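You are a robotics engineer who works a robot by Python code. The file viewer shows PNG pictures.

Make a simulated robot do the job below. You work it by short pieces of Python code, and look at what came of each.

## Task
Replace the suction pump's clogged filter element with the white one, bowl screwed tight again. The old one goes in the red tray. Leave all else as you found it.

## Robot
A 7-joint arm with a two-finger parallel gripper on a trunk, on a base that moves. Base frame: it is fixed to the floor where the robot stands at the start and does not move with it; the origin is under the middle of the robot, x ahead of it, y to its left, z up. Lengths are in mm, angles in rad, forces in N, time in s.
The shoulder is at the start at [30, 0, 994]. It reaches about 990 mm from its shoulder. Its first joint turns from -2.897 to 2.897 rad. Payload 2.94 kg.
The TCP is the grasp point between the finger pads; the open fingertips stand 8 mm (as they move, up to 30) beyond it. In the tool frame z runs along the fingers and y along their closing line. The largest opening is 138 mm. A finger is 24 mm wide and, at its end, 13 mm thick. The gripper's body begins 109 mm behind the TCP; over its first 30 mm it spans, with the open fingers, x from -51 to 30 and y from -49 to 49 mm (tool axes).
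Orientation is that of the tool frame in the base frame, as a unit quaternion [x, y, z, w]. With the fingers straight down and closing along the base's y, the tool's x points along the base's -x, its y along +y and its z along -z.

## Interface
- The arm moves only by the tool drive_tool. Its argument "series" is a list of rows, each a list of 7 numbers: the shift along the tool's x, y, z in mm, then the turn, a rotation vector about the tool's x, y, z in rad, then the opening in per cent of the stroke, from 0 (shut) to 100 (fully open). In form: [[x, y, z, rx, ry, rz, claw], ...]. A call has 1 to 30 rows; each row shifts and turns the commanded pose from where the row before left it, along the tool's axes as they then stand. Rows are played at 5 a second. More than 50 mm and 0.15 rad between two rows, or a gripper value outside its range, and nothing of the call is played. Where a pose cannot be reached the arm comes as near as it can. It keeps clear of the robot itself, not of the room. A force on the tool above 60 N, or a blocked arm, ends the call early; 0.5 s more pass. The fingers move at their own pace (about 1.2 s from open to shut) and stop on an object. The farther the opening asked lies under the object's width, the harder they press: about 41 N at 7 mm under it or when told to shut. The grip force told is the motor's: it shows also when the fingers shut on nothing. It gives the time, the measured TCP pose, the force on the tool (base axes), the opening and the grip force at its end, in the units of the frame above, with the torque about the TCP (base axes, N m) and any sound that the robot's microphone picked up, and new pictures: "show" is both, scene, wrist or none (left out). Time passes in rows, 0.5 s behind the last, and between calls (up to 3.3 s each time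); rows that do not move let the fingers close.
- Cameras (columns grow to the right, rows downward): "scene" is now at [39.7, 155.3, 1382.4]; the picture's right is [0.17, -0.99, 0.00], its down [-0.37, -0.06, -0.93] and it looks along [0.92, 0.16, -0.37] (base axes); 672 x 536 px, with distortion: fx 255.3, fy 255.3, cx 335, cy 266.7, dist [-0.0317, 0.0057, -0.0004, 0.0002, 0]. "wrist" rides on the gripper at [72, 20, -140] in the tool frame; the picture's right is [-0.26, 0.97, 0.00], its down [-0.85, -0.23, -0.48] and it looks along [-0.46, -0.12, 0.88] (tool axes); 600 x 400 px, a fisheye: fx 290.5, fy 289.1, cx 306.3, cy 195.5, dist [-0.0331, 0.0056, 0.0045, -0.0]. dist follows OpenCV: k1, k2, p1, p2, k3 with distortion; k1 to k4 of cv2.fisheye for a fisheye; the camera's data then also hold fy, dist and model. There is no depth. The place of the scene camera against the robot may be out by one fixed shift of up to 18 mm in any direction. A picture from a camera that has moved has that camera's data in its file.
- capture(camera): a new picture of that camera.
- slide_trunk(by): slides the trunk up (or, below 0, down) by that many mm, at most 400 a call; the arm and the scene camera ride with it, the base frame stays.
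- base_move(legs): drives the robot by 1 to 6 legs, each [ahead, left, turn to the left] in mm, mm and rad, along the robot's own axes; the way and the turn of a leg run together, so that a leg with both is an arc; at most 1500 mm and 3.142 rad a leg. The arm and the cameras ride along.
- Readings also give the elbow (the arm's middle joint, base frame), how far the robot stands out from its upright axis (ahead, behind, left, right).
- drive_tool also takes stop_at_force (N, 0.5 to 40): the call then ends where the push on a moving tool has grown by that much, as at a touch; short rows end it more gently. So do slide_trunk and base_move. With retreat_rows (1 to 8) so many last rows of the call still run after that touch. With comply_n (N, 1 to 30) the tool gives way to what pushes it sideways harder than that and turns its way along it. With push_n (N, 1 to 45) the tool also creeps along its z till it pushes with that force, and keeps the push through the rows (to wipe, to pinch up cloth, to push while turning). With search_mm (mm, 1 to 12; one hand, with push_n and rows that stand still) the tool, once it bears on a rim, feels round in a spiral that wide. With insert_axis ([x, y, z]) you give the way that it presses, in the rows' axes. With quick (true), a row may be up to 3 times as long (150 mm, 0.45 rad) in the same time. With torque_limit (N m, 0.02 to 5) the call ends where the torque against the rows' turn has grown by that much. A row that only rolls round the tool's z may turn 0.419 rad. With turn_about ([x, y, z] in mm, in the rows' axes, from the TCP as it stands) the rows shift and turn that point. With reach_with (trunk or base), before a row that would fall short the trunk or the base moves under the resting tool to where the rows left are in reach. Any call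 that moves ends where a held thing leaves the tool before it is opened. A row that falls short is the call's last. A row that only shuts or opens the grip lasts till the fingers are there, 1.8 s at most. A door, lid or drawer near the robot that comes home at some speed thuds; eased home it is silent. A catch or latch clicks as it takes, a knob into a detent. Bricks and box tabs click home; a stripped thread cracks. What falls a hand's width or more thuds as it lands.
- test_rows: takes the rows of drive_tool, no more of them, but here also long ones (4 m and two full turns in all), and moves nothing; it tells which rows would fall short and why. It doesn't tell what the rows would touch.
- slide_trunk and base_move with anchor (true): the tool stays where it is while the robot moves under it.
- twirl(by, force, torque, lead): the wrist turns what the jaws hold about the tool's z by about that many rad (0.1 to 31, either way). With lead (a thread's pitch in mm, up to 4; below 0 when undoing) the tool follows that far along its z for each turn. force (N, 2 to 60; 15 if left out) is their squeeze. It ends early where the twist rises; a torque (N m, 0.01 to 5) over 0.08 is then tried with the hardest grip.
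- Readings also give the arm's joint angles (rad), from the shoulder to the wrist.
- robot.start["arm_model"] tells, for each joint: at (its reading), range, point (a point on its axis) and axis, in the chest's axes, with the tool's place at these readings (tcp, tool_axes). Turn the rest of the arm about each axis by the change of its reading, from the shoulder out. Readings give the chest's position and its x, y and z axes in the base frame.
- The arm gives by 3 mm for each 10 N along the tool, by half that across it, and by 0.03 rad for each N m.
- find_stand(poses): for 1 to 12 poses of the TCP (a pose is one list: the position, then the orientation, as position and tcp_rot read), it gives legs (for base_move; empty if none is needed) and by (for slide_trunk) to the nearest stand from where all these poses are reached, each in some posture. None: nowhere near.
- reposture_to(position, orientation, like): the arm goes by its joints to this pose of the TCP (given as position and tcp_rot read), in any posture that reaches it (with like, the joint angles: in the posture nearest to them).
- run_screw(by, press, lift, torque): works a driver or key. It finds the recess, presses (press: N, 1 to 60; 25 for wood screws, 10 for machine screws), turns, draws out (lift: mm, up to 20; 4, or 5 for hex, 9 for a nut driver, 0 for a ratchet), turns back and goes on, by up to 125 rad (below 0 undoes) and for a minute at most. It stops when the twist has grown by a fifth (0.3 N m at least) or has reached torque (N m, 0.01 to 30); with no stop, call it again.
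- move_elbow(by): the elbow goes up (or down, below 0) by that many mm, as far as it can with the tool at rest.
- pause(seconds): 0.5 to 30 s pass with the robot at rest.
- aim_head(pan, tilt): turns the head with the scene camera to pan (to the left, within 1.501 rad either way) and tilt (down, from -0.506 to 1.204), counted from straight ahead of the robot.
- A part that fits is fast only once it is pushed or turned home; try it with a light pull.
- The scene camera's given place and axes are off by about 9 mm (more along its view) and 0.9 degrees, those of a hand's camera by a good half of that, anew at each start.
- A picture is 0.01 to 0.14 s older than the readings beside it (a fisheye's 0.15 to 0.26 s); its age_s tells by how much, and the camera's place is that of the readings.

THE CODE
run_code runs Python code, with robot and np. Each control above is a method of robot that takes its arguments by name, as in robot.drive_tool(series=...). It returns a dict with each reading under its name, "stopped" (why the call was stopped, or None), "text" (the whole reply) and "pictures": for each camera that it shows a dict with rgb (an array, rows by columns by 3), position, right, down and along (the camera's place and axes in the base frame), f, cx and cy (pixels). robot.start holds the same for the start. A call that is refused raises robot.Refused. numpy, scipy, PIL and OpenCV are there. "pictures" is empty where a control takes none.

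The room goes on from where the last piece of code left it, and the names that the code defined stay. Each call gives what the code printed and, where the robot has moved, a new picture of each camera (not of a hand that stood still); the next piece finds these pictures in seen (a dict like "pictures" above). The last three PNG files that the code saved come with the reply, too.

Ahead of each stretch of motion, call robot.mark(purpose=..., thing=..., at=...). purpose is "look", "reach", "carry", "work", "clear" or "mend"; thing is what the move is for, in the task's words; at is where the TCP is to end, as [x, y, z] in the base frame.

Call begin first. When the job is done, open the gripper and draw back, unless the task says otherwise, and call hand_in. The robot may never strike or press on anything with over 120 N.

Request:
begin()

```text
The code runs in /workdir/runs/start0.
clock: 0.0
position: [456.2, 14.0, 1081.4]
tcp_rot: [0.001, 1.0, 0.0, 0.0]
ft_force: [0.2, -0.5, 0.5]
wrist_torque: [0.0, 0.0, -0.03]
opening: 137.9
grasp_force: 0.0
joint angles: [-0.072, 0.113, -0.042, 1.541, 0.005, 1.487, 0.028]
elbow: [102.0, 4.5, 1346.5]
trunk travel left (down, up): [-214.0, 239.0]
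robot x, y, heading: [1.6, -1.1, 0.002]
stands out: [507.0, 283.0, 283.0, 283.0]
chest position: [0.0, -0.2, 994.8]
chest axes: [[1.0, 0.0, 0.0], [0.0, 1.0, 0.0], [0.0, 0.0, 1.0]]
head pan, tilt: [0.168, 0.38]
at 0 s; pictures: scene, wrist
```

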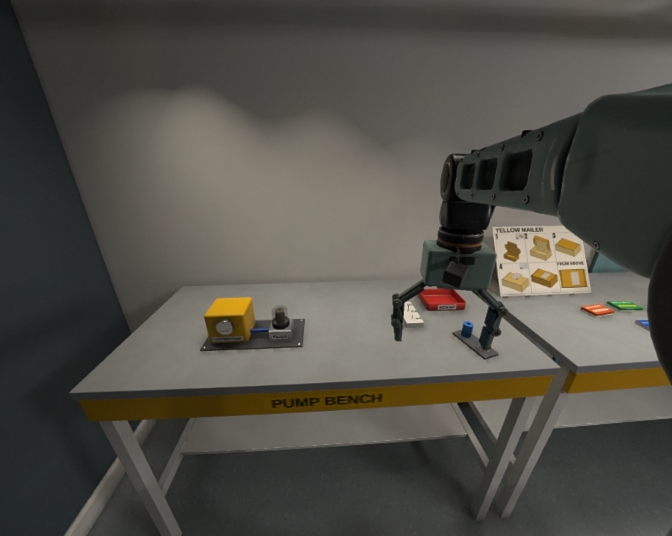

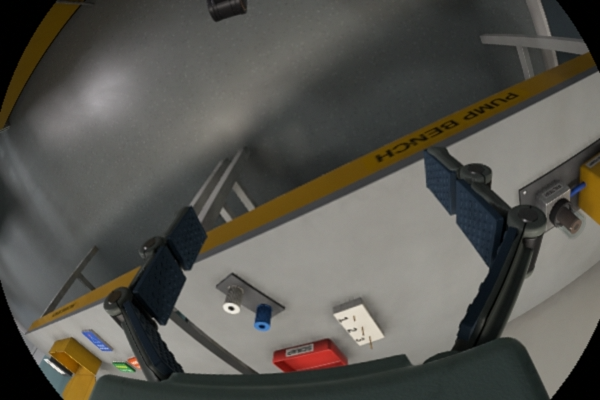

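```python
import json, os
from PIL import Image
s=robot.start
for k,v in s.items():
    if k!='pictures': print(k, ':', v)
for c,p in s['pictures'].items():
    print(c,{k:(v if k!='rgb' else v.shape) for k,v in p.items()})
def crop(p,box,name,z=5):
    im=Image.fromarray(np.asarray(p['rgb']).astype(np.uint8)).crop(box)
    im=im.resize((im.width*z,im.height*z),Image.LANCZOS); im.save(name)
crop(s['pictures']['scene'],(185,280,325,370),'a.png',8)
crop(s['pictures']['scene'],(380,270,520,370),'b.png',8)
crop(s['pictures']['wrist'],(480,130,600,260),'c.png',7)
```

```text
stopped : None
text : clock: 0.0
position: [456.2, 14.0, 1081.4]
tcp_rot: [0.001, 1.0, 0.0, 0.0]
ft_force: [0.2, -0.5, 0.5]
wrist_torque: [0.0, 0.0, -0.03]
opening: 137.9
grasp_force: 0.0
joint angles: [-0.072, 0.113, -0.042, 1.541, 0.005, 1.487, 0.028]
elbow: [102.0, 4.5, 1346.5]
trunk travel left (down, up): [-214.0, 239.0]
robot x, y, heading: [1.6, -1.1, 0.002]
stands out: [507.0, 283.0, 283.0, 283.0]
chest position: [0.0, -0.2, 994.8]
chest axes: [[1.0, 0.0, 0.0], [0.0, 1.0, 0.0], [0.0, 0.0, 1.0]]
head pan, tilt: [0.168, 0.38]
clock : 0.0
position : [456.2, 14.0, 1081.4]
tcp_rot : [0.001, 1.0, 0.0, 0.0]
ft_force : [0.2, -0.5, 0.5]
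wrist_torque : [0.0, 0.0, -0.03]
opening : 137.9
grasp_force : 0.0
joint angles : [-0.072, 0.113, -0.042, 1.541, 0.005, 1.487, 0.028]
elbow : [102.0, 4.5, 1346.5]
trunk travel left (down, up) : [-214.0, 239.0]
robot x, y, heading : [1.6, -1.1, 0.002]
stands out : [507.0, 283.0, 283.0, 283.0]
chest position : [0.0, -0.2, 994.8]
chest axes : [[1.0, 0.0, 0.0], [0.0, 1.0, 0.0], [0.0, 0.0, 1.0]]
head pan, tilt : [0.168, 0.38]
arm_model : {'at': [-0.07069, 0.11397, -0.04224, 1.54113, 0.00506, 1.4865, 0.02827], 'range': [[-2.86234, 2.86234], [-1.46608, 2.05949], [-2.56563, 2.56563], [0.03491, 2.56563], [-2.86234, 2.86234], [-2.00713, 2.00713], [-3.00197, 3.00197]], 'point': [[30.0, 0.0, -140.0], [30.0, 0.0, 0.0], [42.3, 0.9, 107.3], [104.8, 3.9, 353.8], [219.3, 7.3, 378.4], [456.3, 14.0, 358.4], [456.3, 14.0, 288.4]], 'axis': [[0.0, 0.0, -1.0], [-0.0707, 0.9975, 0.0], [0.1135, 0.008, 0.9935], [-0.0287, 0.9996, -0.0048], [0.9961, 0.0282, -0.0841], [-0.0283, 0.9996, 0.0002], [0.0001, 0.0002, -1.0]], 'slides': [False, False, False, False, False, False, False], 'tcp': [456.3, 14.0, 86.4], 'tool_axes': [[-1.0, -0.0001, -0.0001], [-0.0001, 1.0, 0.0002], [0.0001, 0.0002, -1.0]]}
scene {'position': array([  39.7,  155.3, 1382.4]), 'right': array([ 0.1674, -0.9859,  0.    ]), 'down': array([-0.3662, -0.0622, -0.9285]), 'along': array([ 0.9154,  0.1554, -0.3714]), 'f': 255.3, 'cx': 335.0, 'cy': 266.7, 'fy': 255.3, 'dist': array([-0.0317,  0.0057, -0.0004,  0.0002,  0.    ]), 'model': 'radial', 'age_s': 0.039, 'rgb': (536, 672, 3)}
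wrist {'position': array([ 384.8,   33.2, 1220.3]), 'right': array([2.621e-01, 9.651e-01, 1.000e-04]), 'down': array([ 0.8492, -0.2306,  0.4751]), 'along': array([ 0.4585, -0.1244, -0.88  ]), 'f': 290.5, 'cx': 306.3, 'cy': 195.5, 'fy': 289.1, 'dist': array([-0.0331,  0.0056,  0.0045, -0.    ]), 'model': 'fisheye', 'age_s': 0.195, 'rgb': (400, 600, 3)}
at 0 s; pictures: a.png, b.png, c.png
```

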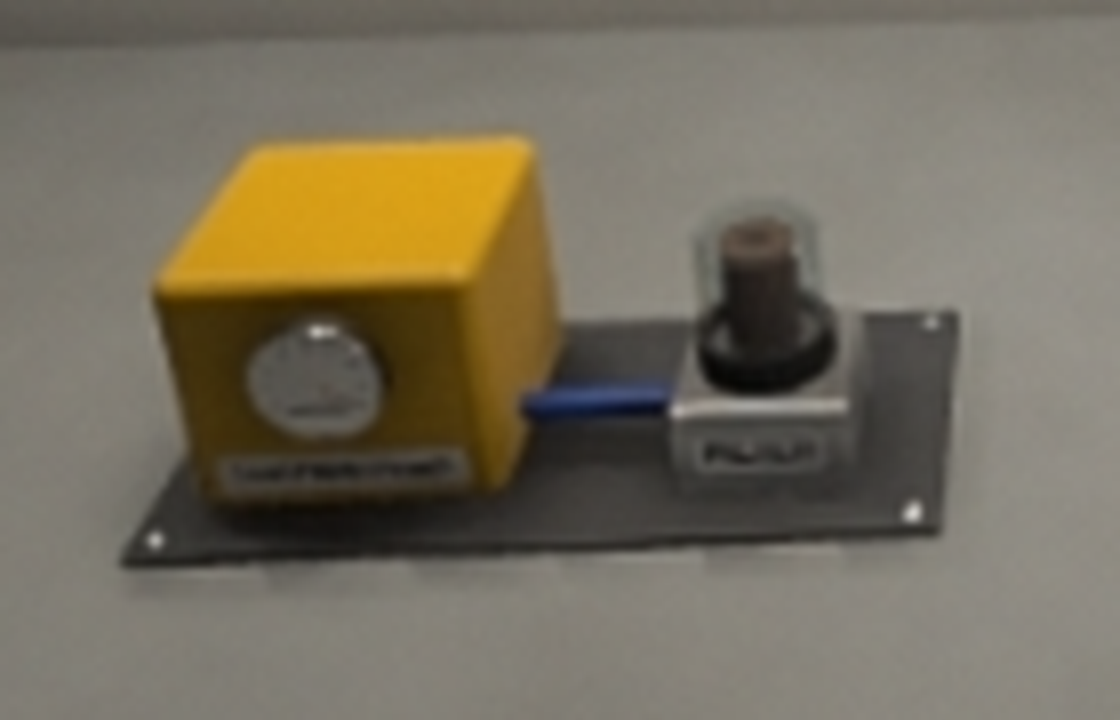

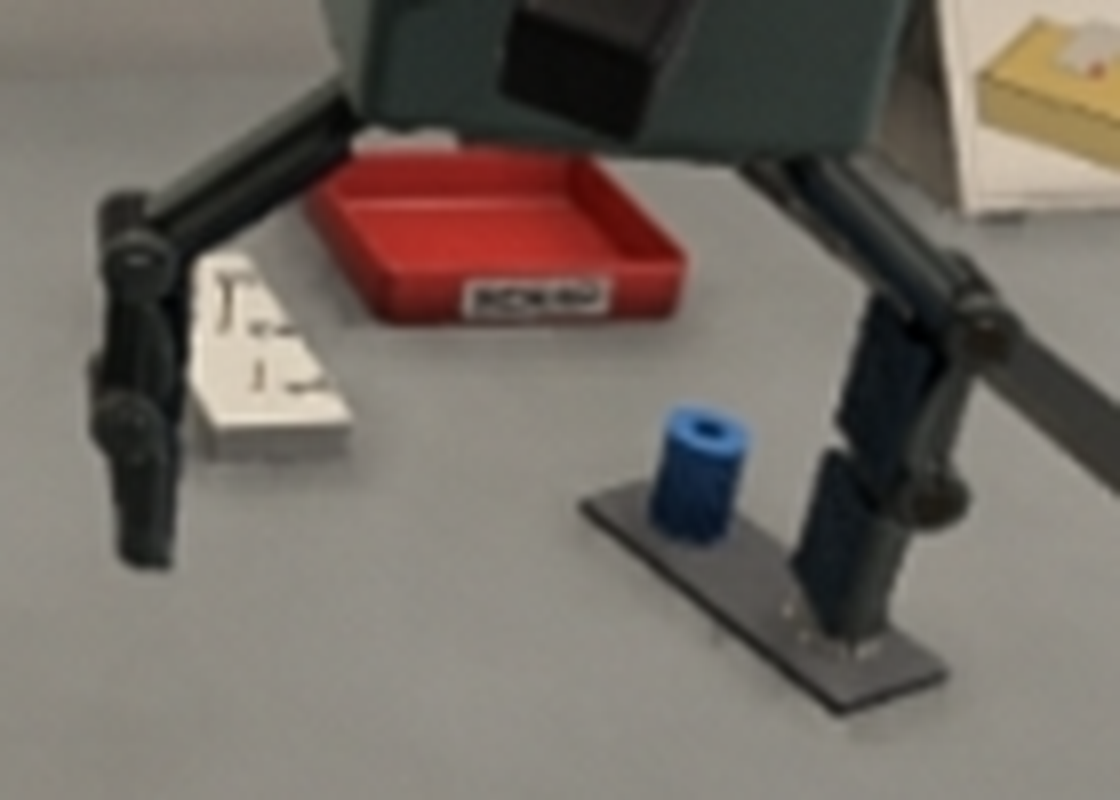

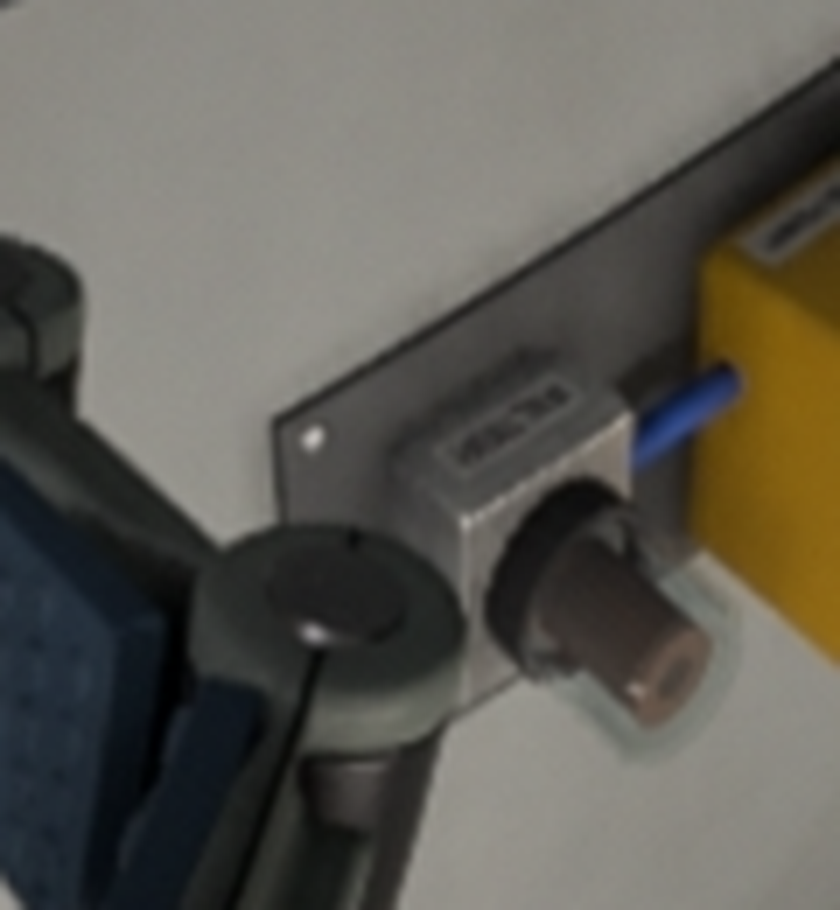

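```python
import cv2
from scipy.spatial.transform import Rotation as Rot
np.set_printoptions(precision=2,suppress=True,linewidth=160)
def KD(p):
    K=np.array([[p['f'],0,p['cx']],[0,p.get('fy',p['f']),p['cy']],[0,0,1.]]); return K,np.array(p['dist'],float)
def camR(p):
    R=np.array([p['right'],p['down'],p['along']],float).T
    u,_,vt=np.linalg.svd(R); return u@vt
def ray(p,uv):
    K,D=KD(p); a=np.array(uv,float).reshape(1,1,2)
    n=(cv2.fisheye.undistortPoints(a,K,D) if p['model']=='fisheye' else cv2.undistortPoints(a,K,D)).ravel()
    d=camR(p)@np.array([n[0],n[1],1.]); return np.array(p['position'],float),d/np.linalg.norm(d)
def proj(p,X):
    K,D=KD(p); X=np.atleast_2d(np.array(X,float)); Y=((X-np.array(p['position']))@camR(p)).reshape(-1,1,3)
    if p['model']=='fisheye': r,_=cv2.fisheye.projectPoints(Y,np.zeros(3),np.zeros(3),K,D)
    else: r,_=cv2.projectPoints(Y,np.zeros(3),np.zeros(3),K,D)
    return r.reshape(-1,2)
def atz(p,uv,z):
    o,d=ray(p,uv); return o+d*(z-o[2])/d[2]
def tri(*obs):
    A=np.zeros((3,3));b=np.zeros(3);rs=[ray(p,uv) for p,uv in obs]
    for o,d in rs:
        M=np.eye(3)-np.outer(d,d);A+=M;b+=M@o
    X=np.linalg.solve(A,b); return X,[round(float(np.linalg.norm(np.cross(X-o,d))),1) for o,d in rs]
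S0=s['pictures']['scene'];W0=s['pictures']['wrist']
def c2(box,z,u,v): return (box[0]+u/z-0.5,box[1]+v/z-0.5)
A=(185,280);B=(380,270);C=(480,130)
print('elem top',tri((S0,c2(A,8,757,238)),(W0,c2(C,7,677,675))))
print('plate screw',tri((S0,c2(A,8,912,512)),(W0,c2(C,7,313,438))))
print('plate corner',tri((S0,c2(A,8,940,530)),(W0,c2(C,7,275,425))))
print('block corner',tri((S0,c2(A,8,848,405)),(W0,c2(C,7,465,520))))
print('block corner',tri((S0,c2(A,8,675,410)),(W0,c2(C,7,630,410))))
print('blue top',tri((S0,c2(B,8,708,430)),(W0,(262,326))))
crop(W0,(200,260,400,390),'a.png',6)
crop(S0,(40,220,672,536),'b.png',2)
```

```text
elem top (array([728.44, 459.77, 936.14]), [2.2, 2.2])
plate screw (array([692.54, 386.97, 833.15]), [3.6, 3.6])
plate corner (array([686.09, 373.1 , 830.84]), [3.8, 3.8])
block corner (array([702.34, 415.19, 875.99]), [3.3, 3.3])
block corner (array([683.85, 482.49, 878.29]), [3.2, 3.2])
blue top (array([ 745.16, -136.31,  940.1 ]), [3.1, 3.1])
at 0 s; pictures: a.png, b.png
```

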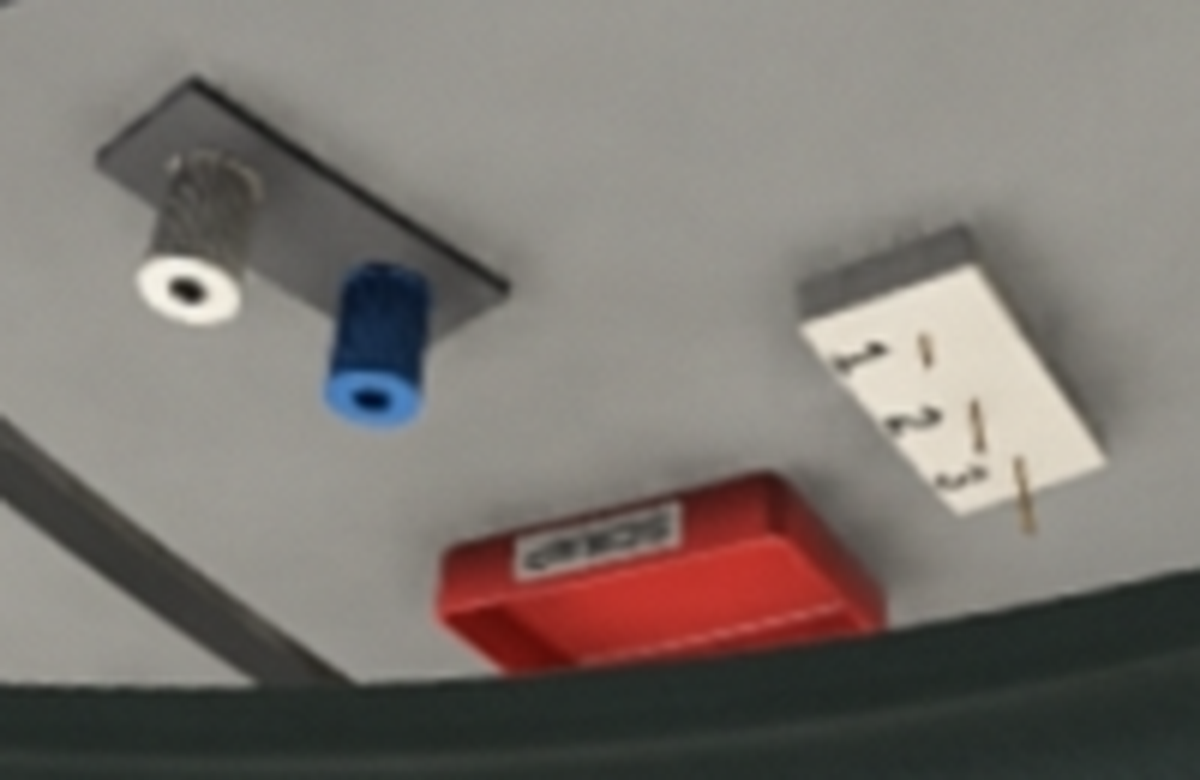

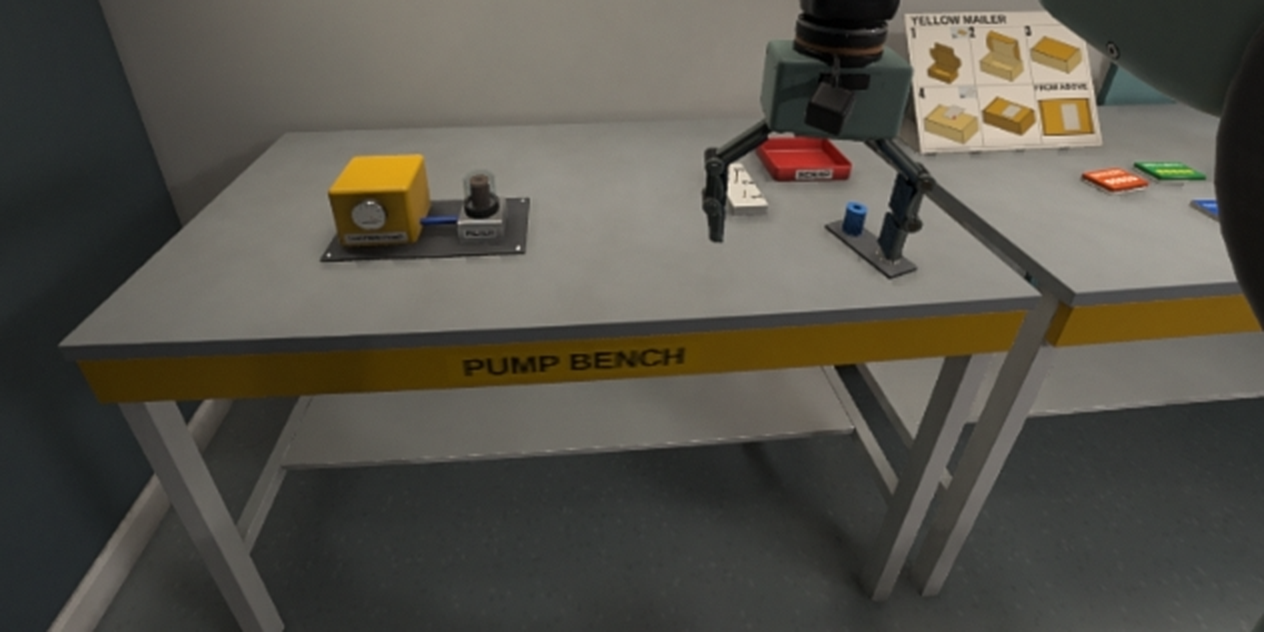

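```python
D=(200,260)
print('rack c1',tri((S0,c2(B,8,840,712)),(W0,c2(D,6,195,78))))
print('rack c2',tri((S0,c2(B,8,947,675)),(W0,c2(D,6,97,158))))
print('rack c3',tri((S0,c2(B,8,582,505)),(W0,c2(D,6,510,290))))
print('pin block',tri((S0,c2(B,8,352,422)),(W0,c2(D,6,800,328))))
print('pin block',tri((S0,c2(B,8,213,427)),(W0,c2(D,6,975,265))))
print('tray',tri((S0,c2(B,8,685,262)),(W0,c2(D,6,440,612))))
print('P',tri((S0,(273,404)),(W0,(515,96))))
print('H',tri((S0,(381,398)),(W0,(377,158))))
for z in (830,860,880):
    print(z,'front edge',atz(S0,(70,393),z),atz(S0,(330,381),z),atz(S0,(560,368),z),'back',atz(S0,(182,286),z))
    print(' wrist front edge',atz(W0,(200,261),z),atz(W0,(400,168),z),atz(W0,(590,73),z))
    print(' tray',atz(S0,c2(B,8,385,320),z),atz(S0,c2(B,8,675,315),z),atz(S0,c2(B,8,490,215),z+30))
    print(' white',atz(W0,c2(D,6,190,290),z+55))
```

```text
rack c1 (array([ 679.87, -176.02,  867.45]), [2.6, 2.6])
rack c2 (array([ 701.01, -218.81,  872.19]), [2.2, 2.2])
rack c3 (array([ 788.  , -113.91,  870.77]), [4.3, 4.3])
pin block (array([866.58, -36.09, 847.05]), [5.3, 5.3])
pin block (array([859.8 ,  26.48, 841.1 ]), [5.4, 5.4])
tray (array([ 763.34, -120.65, 1001.14]), [2.0, 2.0])
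P (array([521.56, 414.65, 755.55]), [0.9, 0.9])
H (array([588.75, 110.14, 758.28]), [4.9, 4.9])
830 front edge [396.56 926.62 830.  ] [562.09 258.   830.  ] [ 715.57 -405.65  830.  ] back [1020.59 1089.38  830.  ]
 wrist front edge [ 671.83 -252.63  830.  ] [579.47 127.23 830.  ] [469.94 583.25 830.  ]
 tray [996.84 -69.17 830.  ] [1025.98 -219.33  830.  ] [1065.17 -130.41  860.  ]
 white [ 752.1  -210.53  885.  ]
860 front edge [377.18 884.73 860.  ] [533.72 252.42 860.  ] [ 678.86 -375.19  860.  ] back [ 967.32 1038.65  860.  ]
 wrist front edge [ 649.77 -230.66  860.  ] [564.51 120.   860.  ] [463.39 540.98 860.  ]
 tray [944.86 -56.98 860.  ] [ 972.42 -198.99  860.  ] [1006.28 -114.    890.  ]
 white [ 719.23 -188.72  915.  ]
880 front edge [364.26 856.8  880.  ] [514.8 248.7 880. ] [ 654.39 -354.88  880.  ] back [ 931.8  1004.83  880.  ]
 wrist front edge [ 635.06 -216.01  880.  ] [554.53 115.18 880.  ] [459.03 512.79 880.  ]
 tray [910.21 -48.85 880.  ] [ 936.71 -185.42  880.  ] [ 967.02 -103.06  910.  ]
 white [ 697.32 -174.19  935.  ]
at 0 s; pictures: none, as the robot has not moved
```

```python
def down(yaw): # fingers down; tool x along -heading
    return (Rot.from_euler('z',yaw)*Rot.from_quat([0,1,0,0]))
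def P(x,y,z,yaw): return [x,y,z]+list(down(yaw).as_quat())
for poses in ([P(720,455,900,.6),P(720,455,1030,.6),P(735,-200,880,-.2),P(735,-200,1000,-.2),P(1010,-115,880,0),P(1010,-115,980,0)],
              [P(720,455,900,.6),P(720,455,1030,.6),P(735,-200,880,-.2),P(735,-200,1000,-.2)]):
    r=robot.find_stand(poses=poses); print(r)
```

```text
{'stopped': None, 'text': 'legs: [[450.0, 0.0, 0.0], [0.0, 0.0, 0.262]]\nby: 100.0', 'legs': [[450.0, 0.0, 0.0], [0.0, 0.0, 0.262]], 'by': 100.0, 'pictures': {}}
{'stopped': None, 'text': 'legs: [[300.0, 150.0, 0.0]]\nby: 100.0', 'legs': [[300.0, 150.0, 0.0]], 'by': 100.0, 'pictures': {}}
at 0 s; pictures: scene, wrist
```

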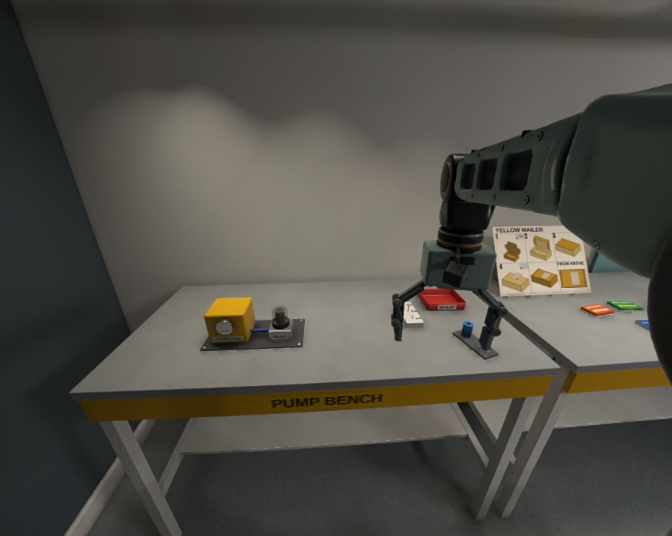

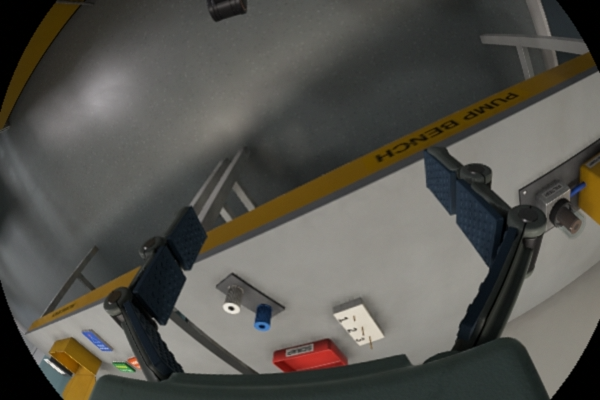

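```python
th=0.40
V=np.array([[np.sin(th)/th,-(1-np.cos(th))/th],[(1-np.cos(th))/th,np.sin(th)/th]])
al=np.linalg.solve(V,[286,-34]);print(al)
robot.mark(purpose="reach",thing="filter bowl",at=[700,156,1081])
r=robot.base_move(legs=[[float(al[0]),float(al[1]),th]]);print(r['text'])
S1=r['pictures']['scene']
```

```text
[275.38 -90.75]
clock: 2.1
position: [701.2, 158.1, 1078.9]
tcp_rot: [-0.199, 0.98, 0.001, 0.0]
ft_force: [-0.1, -0.9, -0.1]
wrist_torque: [-0.01, -0.02, 0.0]
opening: 137.9
grasp_force: 0.1
joint angles: [-0.072, 0.113, -0.042, 1.541, 0.005, 1.487, 0.028]
elbow: [378.2, 11.0, 1348.6]
trunk travel left (down, up): [-214.0, 239.0]
robot x, y, heading: [286.0, -33.4, 0.402]
stands out: [507.0, 283.0, 283.0, 283.0]
chest position: [285.1, -33.5, 995.1]
chest axes: [[0.9203, 0.3913, -0.0001], [-0.3913, 0.9203, 0.0], [0.0, 0.0, 1.0]]
head pan, tilt: [0.168, 0.38]
at 2 s; pictures: scene, wrist
```

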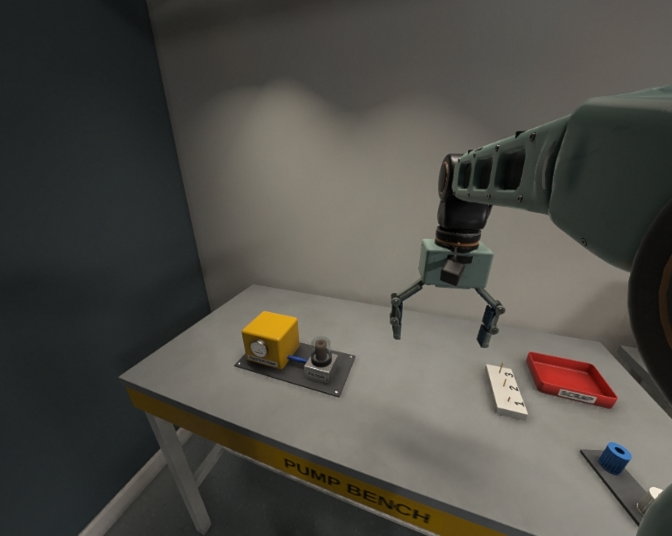

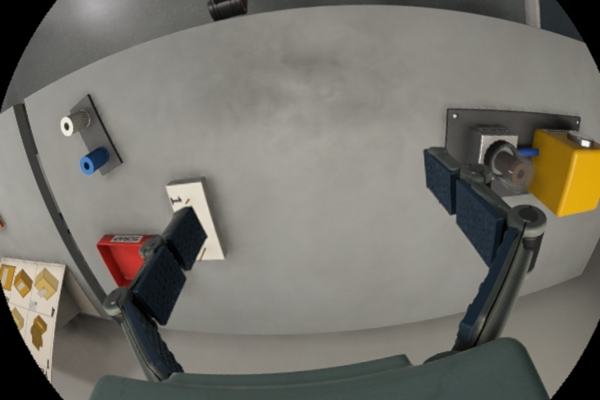

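```python
def snap(cam,n=4):
    ps=[robot.capture(camera=cam)['pictures'][cam] for _ in range(n)]
    p=dict(ps[-1]); p['rgb']=np.mean([np.asarray(q['rgb'],float) for q in ps],0); return p
S1=snap('scene');W1=snap('wrist')
def view(p,box,name,z=8,pts=None,gam=1.0,step=10):
    a=np.clip(np.asarray(p['rgb'],float)/255,0,1)**gam*255
    im=Image.fromarray(a.astype(np.uint8)).crop(box); im=np.array(im.resize((im.width*z,im.height*z),Image.BICUBIC))
    if pts is not None:
        for u,v in np.reshape(pts,(-1,2)):
            cv2.circle(im,(int(round((u+.5-box[0])*z)),int(round((v+.5-box[1])*z))),1,(0,255,0),-1)
    Image.fromarray(im).save(name)
view(S1,(225,300,365,410),'a.png',8)
view(W1,(435,95,600,225),'b.png',7)
view(W1,(50,80,240,300),'c.png',5)
print(S1['position'],W1['position'])
```

```text
[ 260.8  125.  1382.4] [ 626.5  148.1 1220.9]
at 2 s; pictures: a.png, b.png, c.png
```

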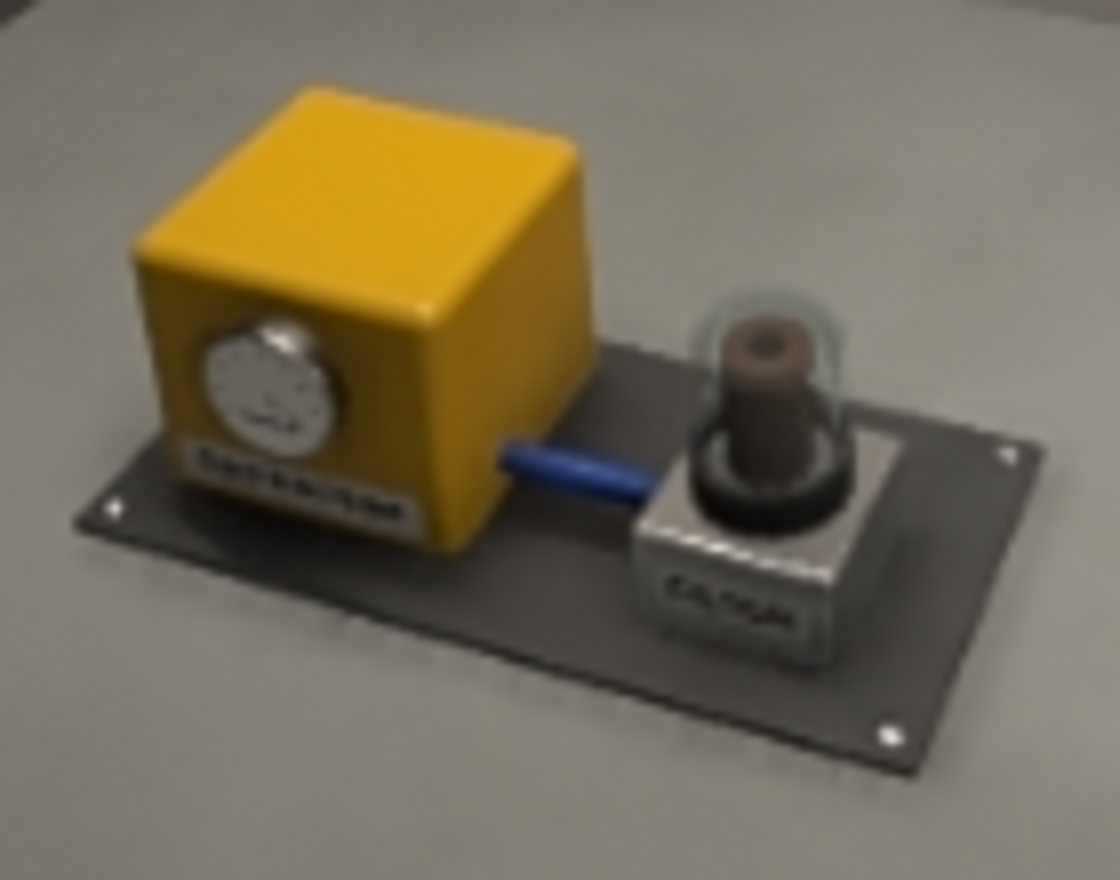

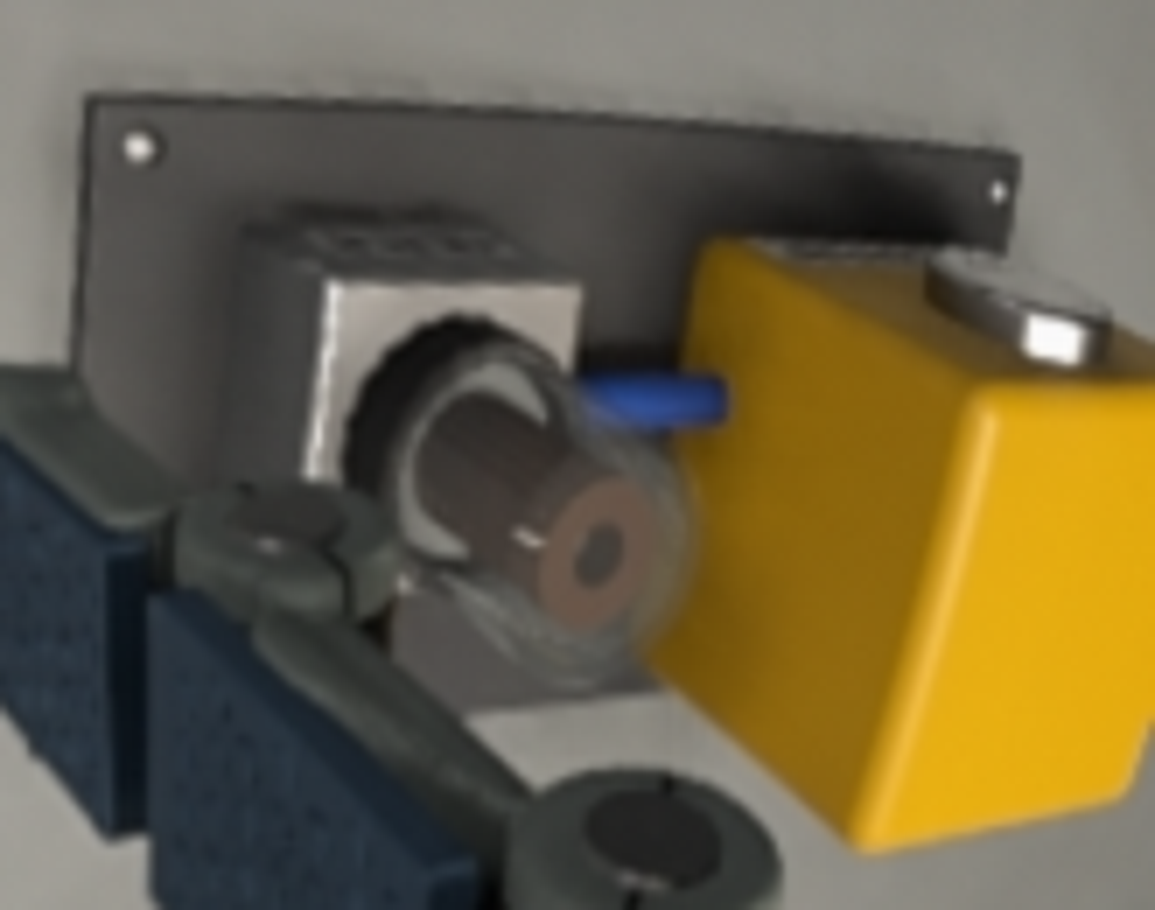

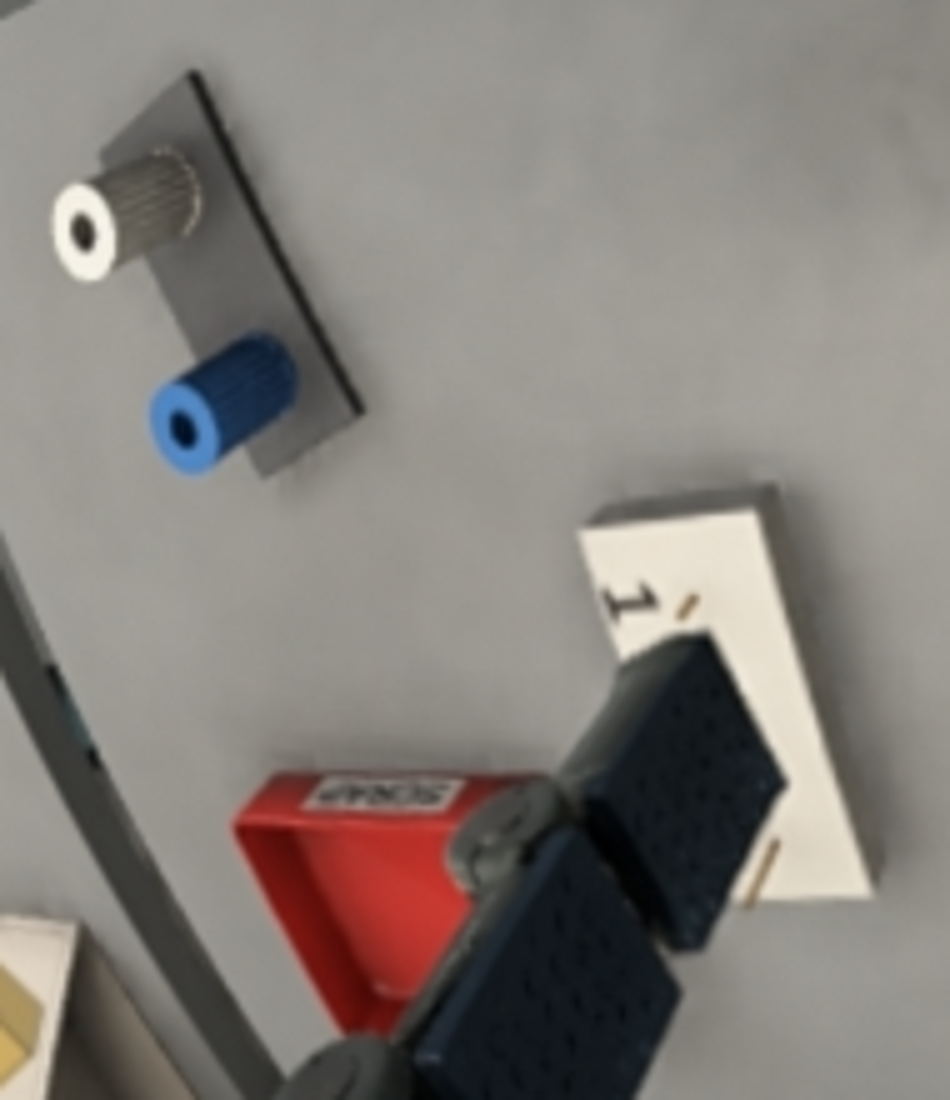

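```python
from scipy.optimize import least_squares
views={'S0':S0,'W0':W0,'S1':S1,'W1':W1}
E=(225,300);F=(435,95);G=(50,80)
obs={
'old':{'S0':c2(A,8,757,238),'W0':c2(C,7,677,675),'S1':c2(E,8,765,345),'W1':c2(F,7,598,553)},
'screw1':{'S0':c2(A,8,912,512),'W0':c2(C,7,313,438),'S1':c2(E,8,890,736),'W1':c2(F,7,140,147)},
'screw2':{'S0':c2(A,8,155,540),'S1':c2(E,8,114,507),'W1':c2(F,7,998,190)},
'pc1':{'S0':c2(A,8,940,530),'W0':c2(C,7,275,425),'S1':c2(E,8,915,772),'W1':c2(F,7,90,98)},
'b1':{'S0':c2(A,8,848,405),'W0':c2(C,7,465,520),'S1':c2(E,8,832,577),'W1':c2(F,7,328,283)},
'b2':{'S0':c2(A,8,672,410),'W0':c2(C,7,632,410),'S1':c2(E,8,638,530),'W1':c2(F,7,582,288)},
'y1':{'S0':c2(A,8,467,278),'S1':c2(E,8,428,315),'W1':c2(F,7,985,395)},
'blue':{'S0':c2(B,8,708,430),'W0':c2(D,6,372,398),'W1':c2(G,5,184,428),'S1':(619.5,450)},
'white':{'W0':c2(D,6,189,290),'W1':c2(G,5,84,232)},
'r1':{'S0':c2(B,8,840,710),'W0':c2(D,6,193,82),'W1':c2(G,5,190,73)},
'r2':{'S0':c2(B,8,947,672),'W0':c2(D,6,97,160),'W1':c2(G,5,100,155)},
'r3':{'S0':c2(B,8,582,502),'W0':c2(D,6,508,294),'W1':c2(G,5,358,414),'S1':(580,449)},
'p1':{'S0':c2(B,8,352,422),'W0':c2(D,6,800,328),'W1':c2(G,5,579,530),'S1':(527.5,414.5)},
'p2':{'S0':c2(B,8,213,427),'W0':c2(D,6,975,265),'W1':c2(G,5,755,508),'S1':(497.5,408.5)},
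't1':{'S0':c2(B,8,685,262),'W0':c2(D,6,440,612),'W1':c2(G,5,235,825),'S1':(616.5,399)},
}
def corr(p,x):
    q=dict(p);R=camR(p);q['position']=np.array(p['position'])+R@x[:3];R2=R@Rot.from_rotvec(x[3:6]).as_matrix()
    q['right'],q['down'],q['along']=R2.T;return q
cal={'S':np.zeros(6),'W':np.zeros(6)}
def bundle(obs,verbose=True,extra=None):
    names=list(obs);X0=[tri(*[(views[v],uv) for v,uv in obs[n].items()])[0] for n in names]
    vs=sorted({v for n in names for v in obs[n]})
    def res(x):
        c={'S':x[:6],'W':x[6:12]};X=x[12:12+3*len(names)].reshape(-1,3);pv=x[12+3*len(names):].reshape(-1,6)
        out=[c['S'][:3]/6,c['S'][3:]/0.01,c['W'][:3]/3.5,c['W'][3:]/0.006]
        for v,e in zip(vs,pv):
            k=4 if v[1:]=='0' else 1
            out+=[e[:3]/(0.4*k),e[3:]/(0.001*(2 if k>1 else 1))]
            q=corr(views[v],c[v[0]]+e);ii=[i for i,n in enumerate(names) if v in obs[n]]
            out.append(((proj(q,X[ii])-np.array([obs[names[i]][v] for i in ii]))/0.5).ravel())
        if extra: out.append(extra(c,dict(zip(names,X))))
        return np.concatenate(out)
    x0=np.concatenate([cal['S'],cal['W'],np.ravel(X0),np.zeros(6*len(vs))])
    so=least_squares(res,x0,x_scale='jac',loss='soft_l1');x=so.x;sd=np.sqrt(np.diag(np.linalg.inv(so.jac.T@so.jac)))
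    cal['S'],cal['W']=x[:6],x[6:12];X=dict(zip(names,x[12:12+3*len(names)].reshape(-1,3)))
    if verbose:
        print('cost',so.cost,len(so.fun)-len(x));print('S',x[:3],np.degrees(x[3:6]),'W',x[6:9],np.degrees(x[9:12]),'sdW',sd[6:9],np.degrees(sd[9:12]))
        for i,n in enumerate(names): print(n,X[n],sd[12+3*i:15+3*i])
    return X
X=bundle(obs)
```

```text
cost 13.535958512949248 63
S [20.36  4.19  3.82] [-0.14 -0.22  0.09] W [-0.06 -1.13 -2.99] [ 0.1  -0.21 -0.11] sdW [3.29 3.31 4.47] [0.26 0.31 0.27]
old [699.66 429.95 952.99] [4.1  3.51 5.59]
screw1 [664.95 360.93 856.87] [4.03 3.34 6.08]
screw2 [597.08 644.25 857.78] [3.95 4.71 6.88]
pc1 [658.18 347.38 855.65] [4.   3.33 6.06]
b1 [675.69 388.73 896.05] [4.03 3.36 5.87]
b2 [660.44 455.26 896.04] [3.99 3.55 6.02]
y1 [643.55 522.94 961.  ] [3.84 3.83 5.79]
blue [ 788.86 -164.25  905.25] [5.53 5.66 5.77]
white [ 727.27 -198.2   905.14] [5.23 5.88 5.82]
r1 [ 689.32 -190.34  855.06] [5.08 5.81 5.92]
r2 [ 715.48 -237.08  856.15] [5.37 6.2  6.04]
r3 [ 800.72 -125.49  858.7 ] [5.62 5.57 6.07]
p1 [823.24 -35.54 873.71] [5.55 4.95 5.93]
p2 [808.56  22.43 873.99] [5.35 4.59 5.94]
t1 [ 965.5  -208.79  884.86] [7.36 6.58 6.46]
at 2 s; pictures: none, as the robot has not moved
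```

```python
from scipy.spatial.transform import Slerp
last=r
def brief(r):
    R=Rot.from_quat(r['tcp_rot']).as_matrix()
    print('t',r['clock'],'pos',r['position'],'yaw %.3f'%np.arctan2(-R[1,0],-R[0,0]),'zaxis',(R[:2,2]*1000).round(),'F',r['ft_force'],'T',r['wrist_torque'],'open',r['opening'],r['grasp_force'],'q',r['joint angles'],'stop',r['stopped'])
    known=('clock','position','tcp_rot','ft_force','wrist_torque','opening','grasp_force','joint angles','elbow','trunk travel','robot x','stands out','chest','head pan')
    for l in r['text'].split('\n'):
        if not l.startswith(known): print('   >',l)
def cur(): return np.array(last['position'],float),Rot.from_quat(last['tcp_rot'])
def drive(rows,**k):
    global last
    last=robot.drive_tool(series=[[float(a) for a in w] for w in rows],**k);brief(last);return last
def pct(mm): return float(np.clip(mm/138*100,0,100))
def plan(pts,R1,o0,o1=None,vmax=42,wmax=0.14,start=None,blend=40,rspan=(0,1),nmin=2):
    p0,R0=start or cur(); o1=o0 if o1 is None else o1
    Q=[p0]+[np.array(p,float) for p in pts];path=[Q[0]]
    for a,b,c in zip(Q,Q[1:],Q[2:]):
        d=min(blend,np.linalg.norm(b-a)*.5,np.linalg.norm(c-b)*.5)
        u=b+(a-b)/np.linalg.norm(a-b)*d;v=b+(c-b)/np.linalg.norm(c-b)*d
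        path+=[(1-t)**2*u+2*t*(1-t)*b+t*t*v for t in np.linspace(0,1,12)]
    path=np.array(path+[Q[-1]]);L=np.r_[0,np.cumsum(np.linalg.norm(np.diff(path,axis=0),axis=1))]
    rv=(R0.inv()*R1).as_rotvec()
    for n in range(nmin,31):
        t=(np.arange(n)+.5)/n;w=np.minimum(1,np.minimum(t,1-t)/min(.5,2.5/n));sN=np.r_[0,np.cumsum(w)]/w.sum()
        ps=np.array([np.interp(sN*L[-1],L,path[:,k]) for k in range(3)]).T
        sr=np.clip((sN-rspan[0])/(rspan[1]-rspan[0]),0,1)
        if np.linalg.norm(np.diff(ps,axis=0),axis=1).max()<=vmax and np.diff(sr).max()*np.linalg.norm(rv)<=wmax: break
    else: raise Exception('too long')
    Rs=[R0*Rot.from_rotvec(rv*a) for a in sr]
    return [list(Rs[i].inv().apply(ps[i+1]-ps[i]))+list((Rs[i].inv()*Rs[i+1]).as_rotvec())+[pct(o0+(o1-o0)*sr[i+1])] for i in range(n)]
robot.mark(purpose="reach",thing="filter bowl",at=[700,430,1025])
last=robot.slide_trunk(by=130,anchor=True);brief(last)
rows=plan([[700,400,1060],[700,430,1025]],down(-1.65),138,84,wmax=.148)
print(len(rows));print(robot.test_rows(series=[[float(a) for a in w] for w in rows])['text'])
```

```text
t 4.6 pos [699.9, 158.3, 1078.2] yaw 0.403 zaxis [2. 0.] F [0.6, 0.4, 0.3] T [-0.01, -0.02, -0.02] open 137.9 0.1 q [-0.066, 0.173, -0.037, 1.841, 0.007, 1.129, 0.026] stop None
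17
every row is in reach
at 5 s; pictures: scene, wrist
```

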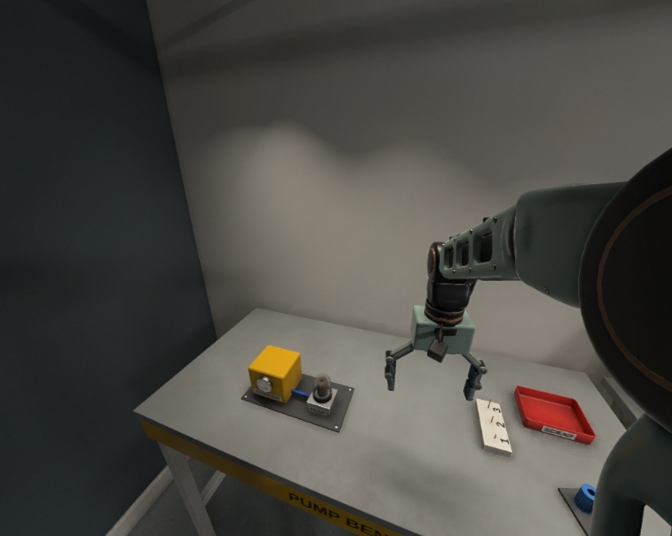

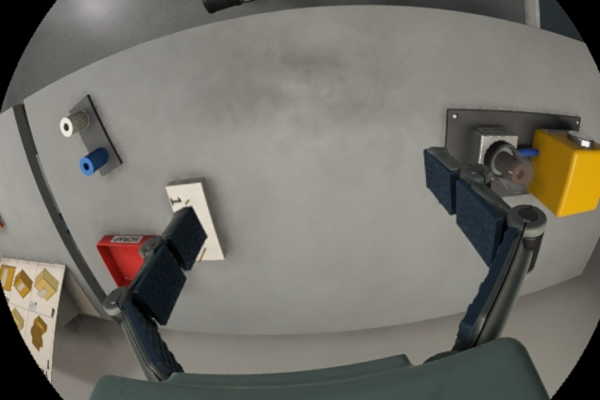

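```python
drive(rows)
views['W2']=W2=snap('wrist');views['S2']=S2=snap('scene')
u,v=proj(W2,[700,430,930])[0].astype(int);print(u,v)
view(W2,(u-75,v-70,u+75,v+70),'a.png',7,gam=.8);H=(u-75,v-70)
view(W2,(0,0,600,400),'b.png',2)
view(S2,(235,320,375,440),'c.png',8)
```

```text
t 8.5 pos [699.9, 429.9, 1027.0] yaw -1.651 zaxis [-3.  0.] F [0.6, 0.8, 0.0] T [0.04, 0.04, -0.01] open 84.1 0.0 q [-0.602, 0.691, -0.243, 1.22, 0.162, 1.251, 2.416] stop None
   > joints allow a turn about the tool's z of: [0.698, -5.934]
305 140
at 8 s; pictures: scene, wrist, a.png, b.png, c.png
```

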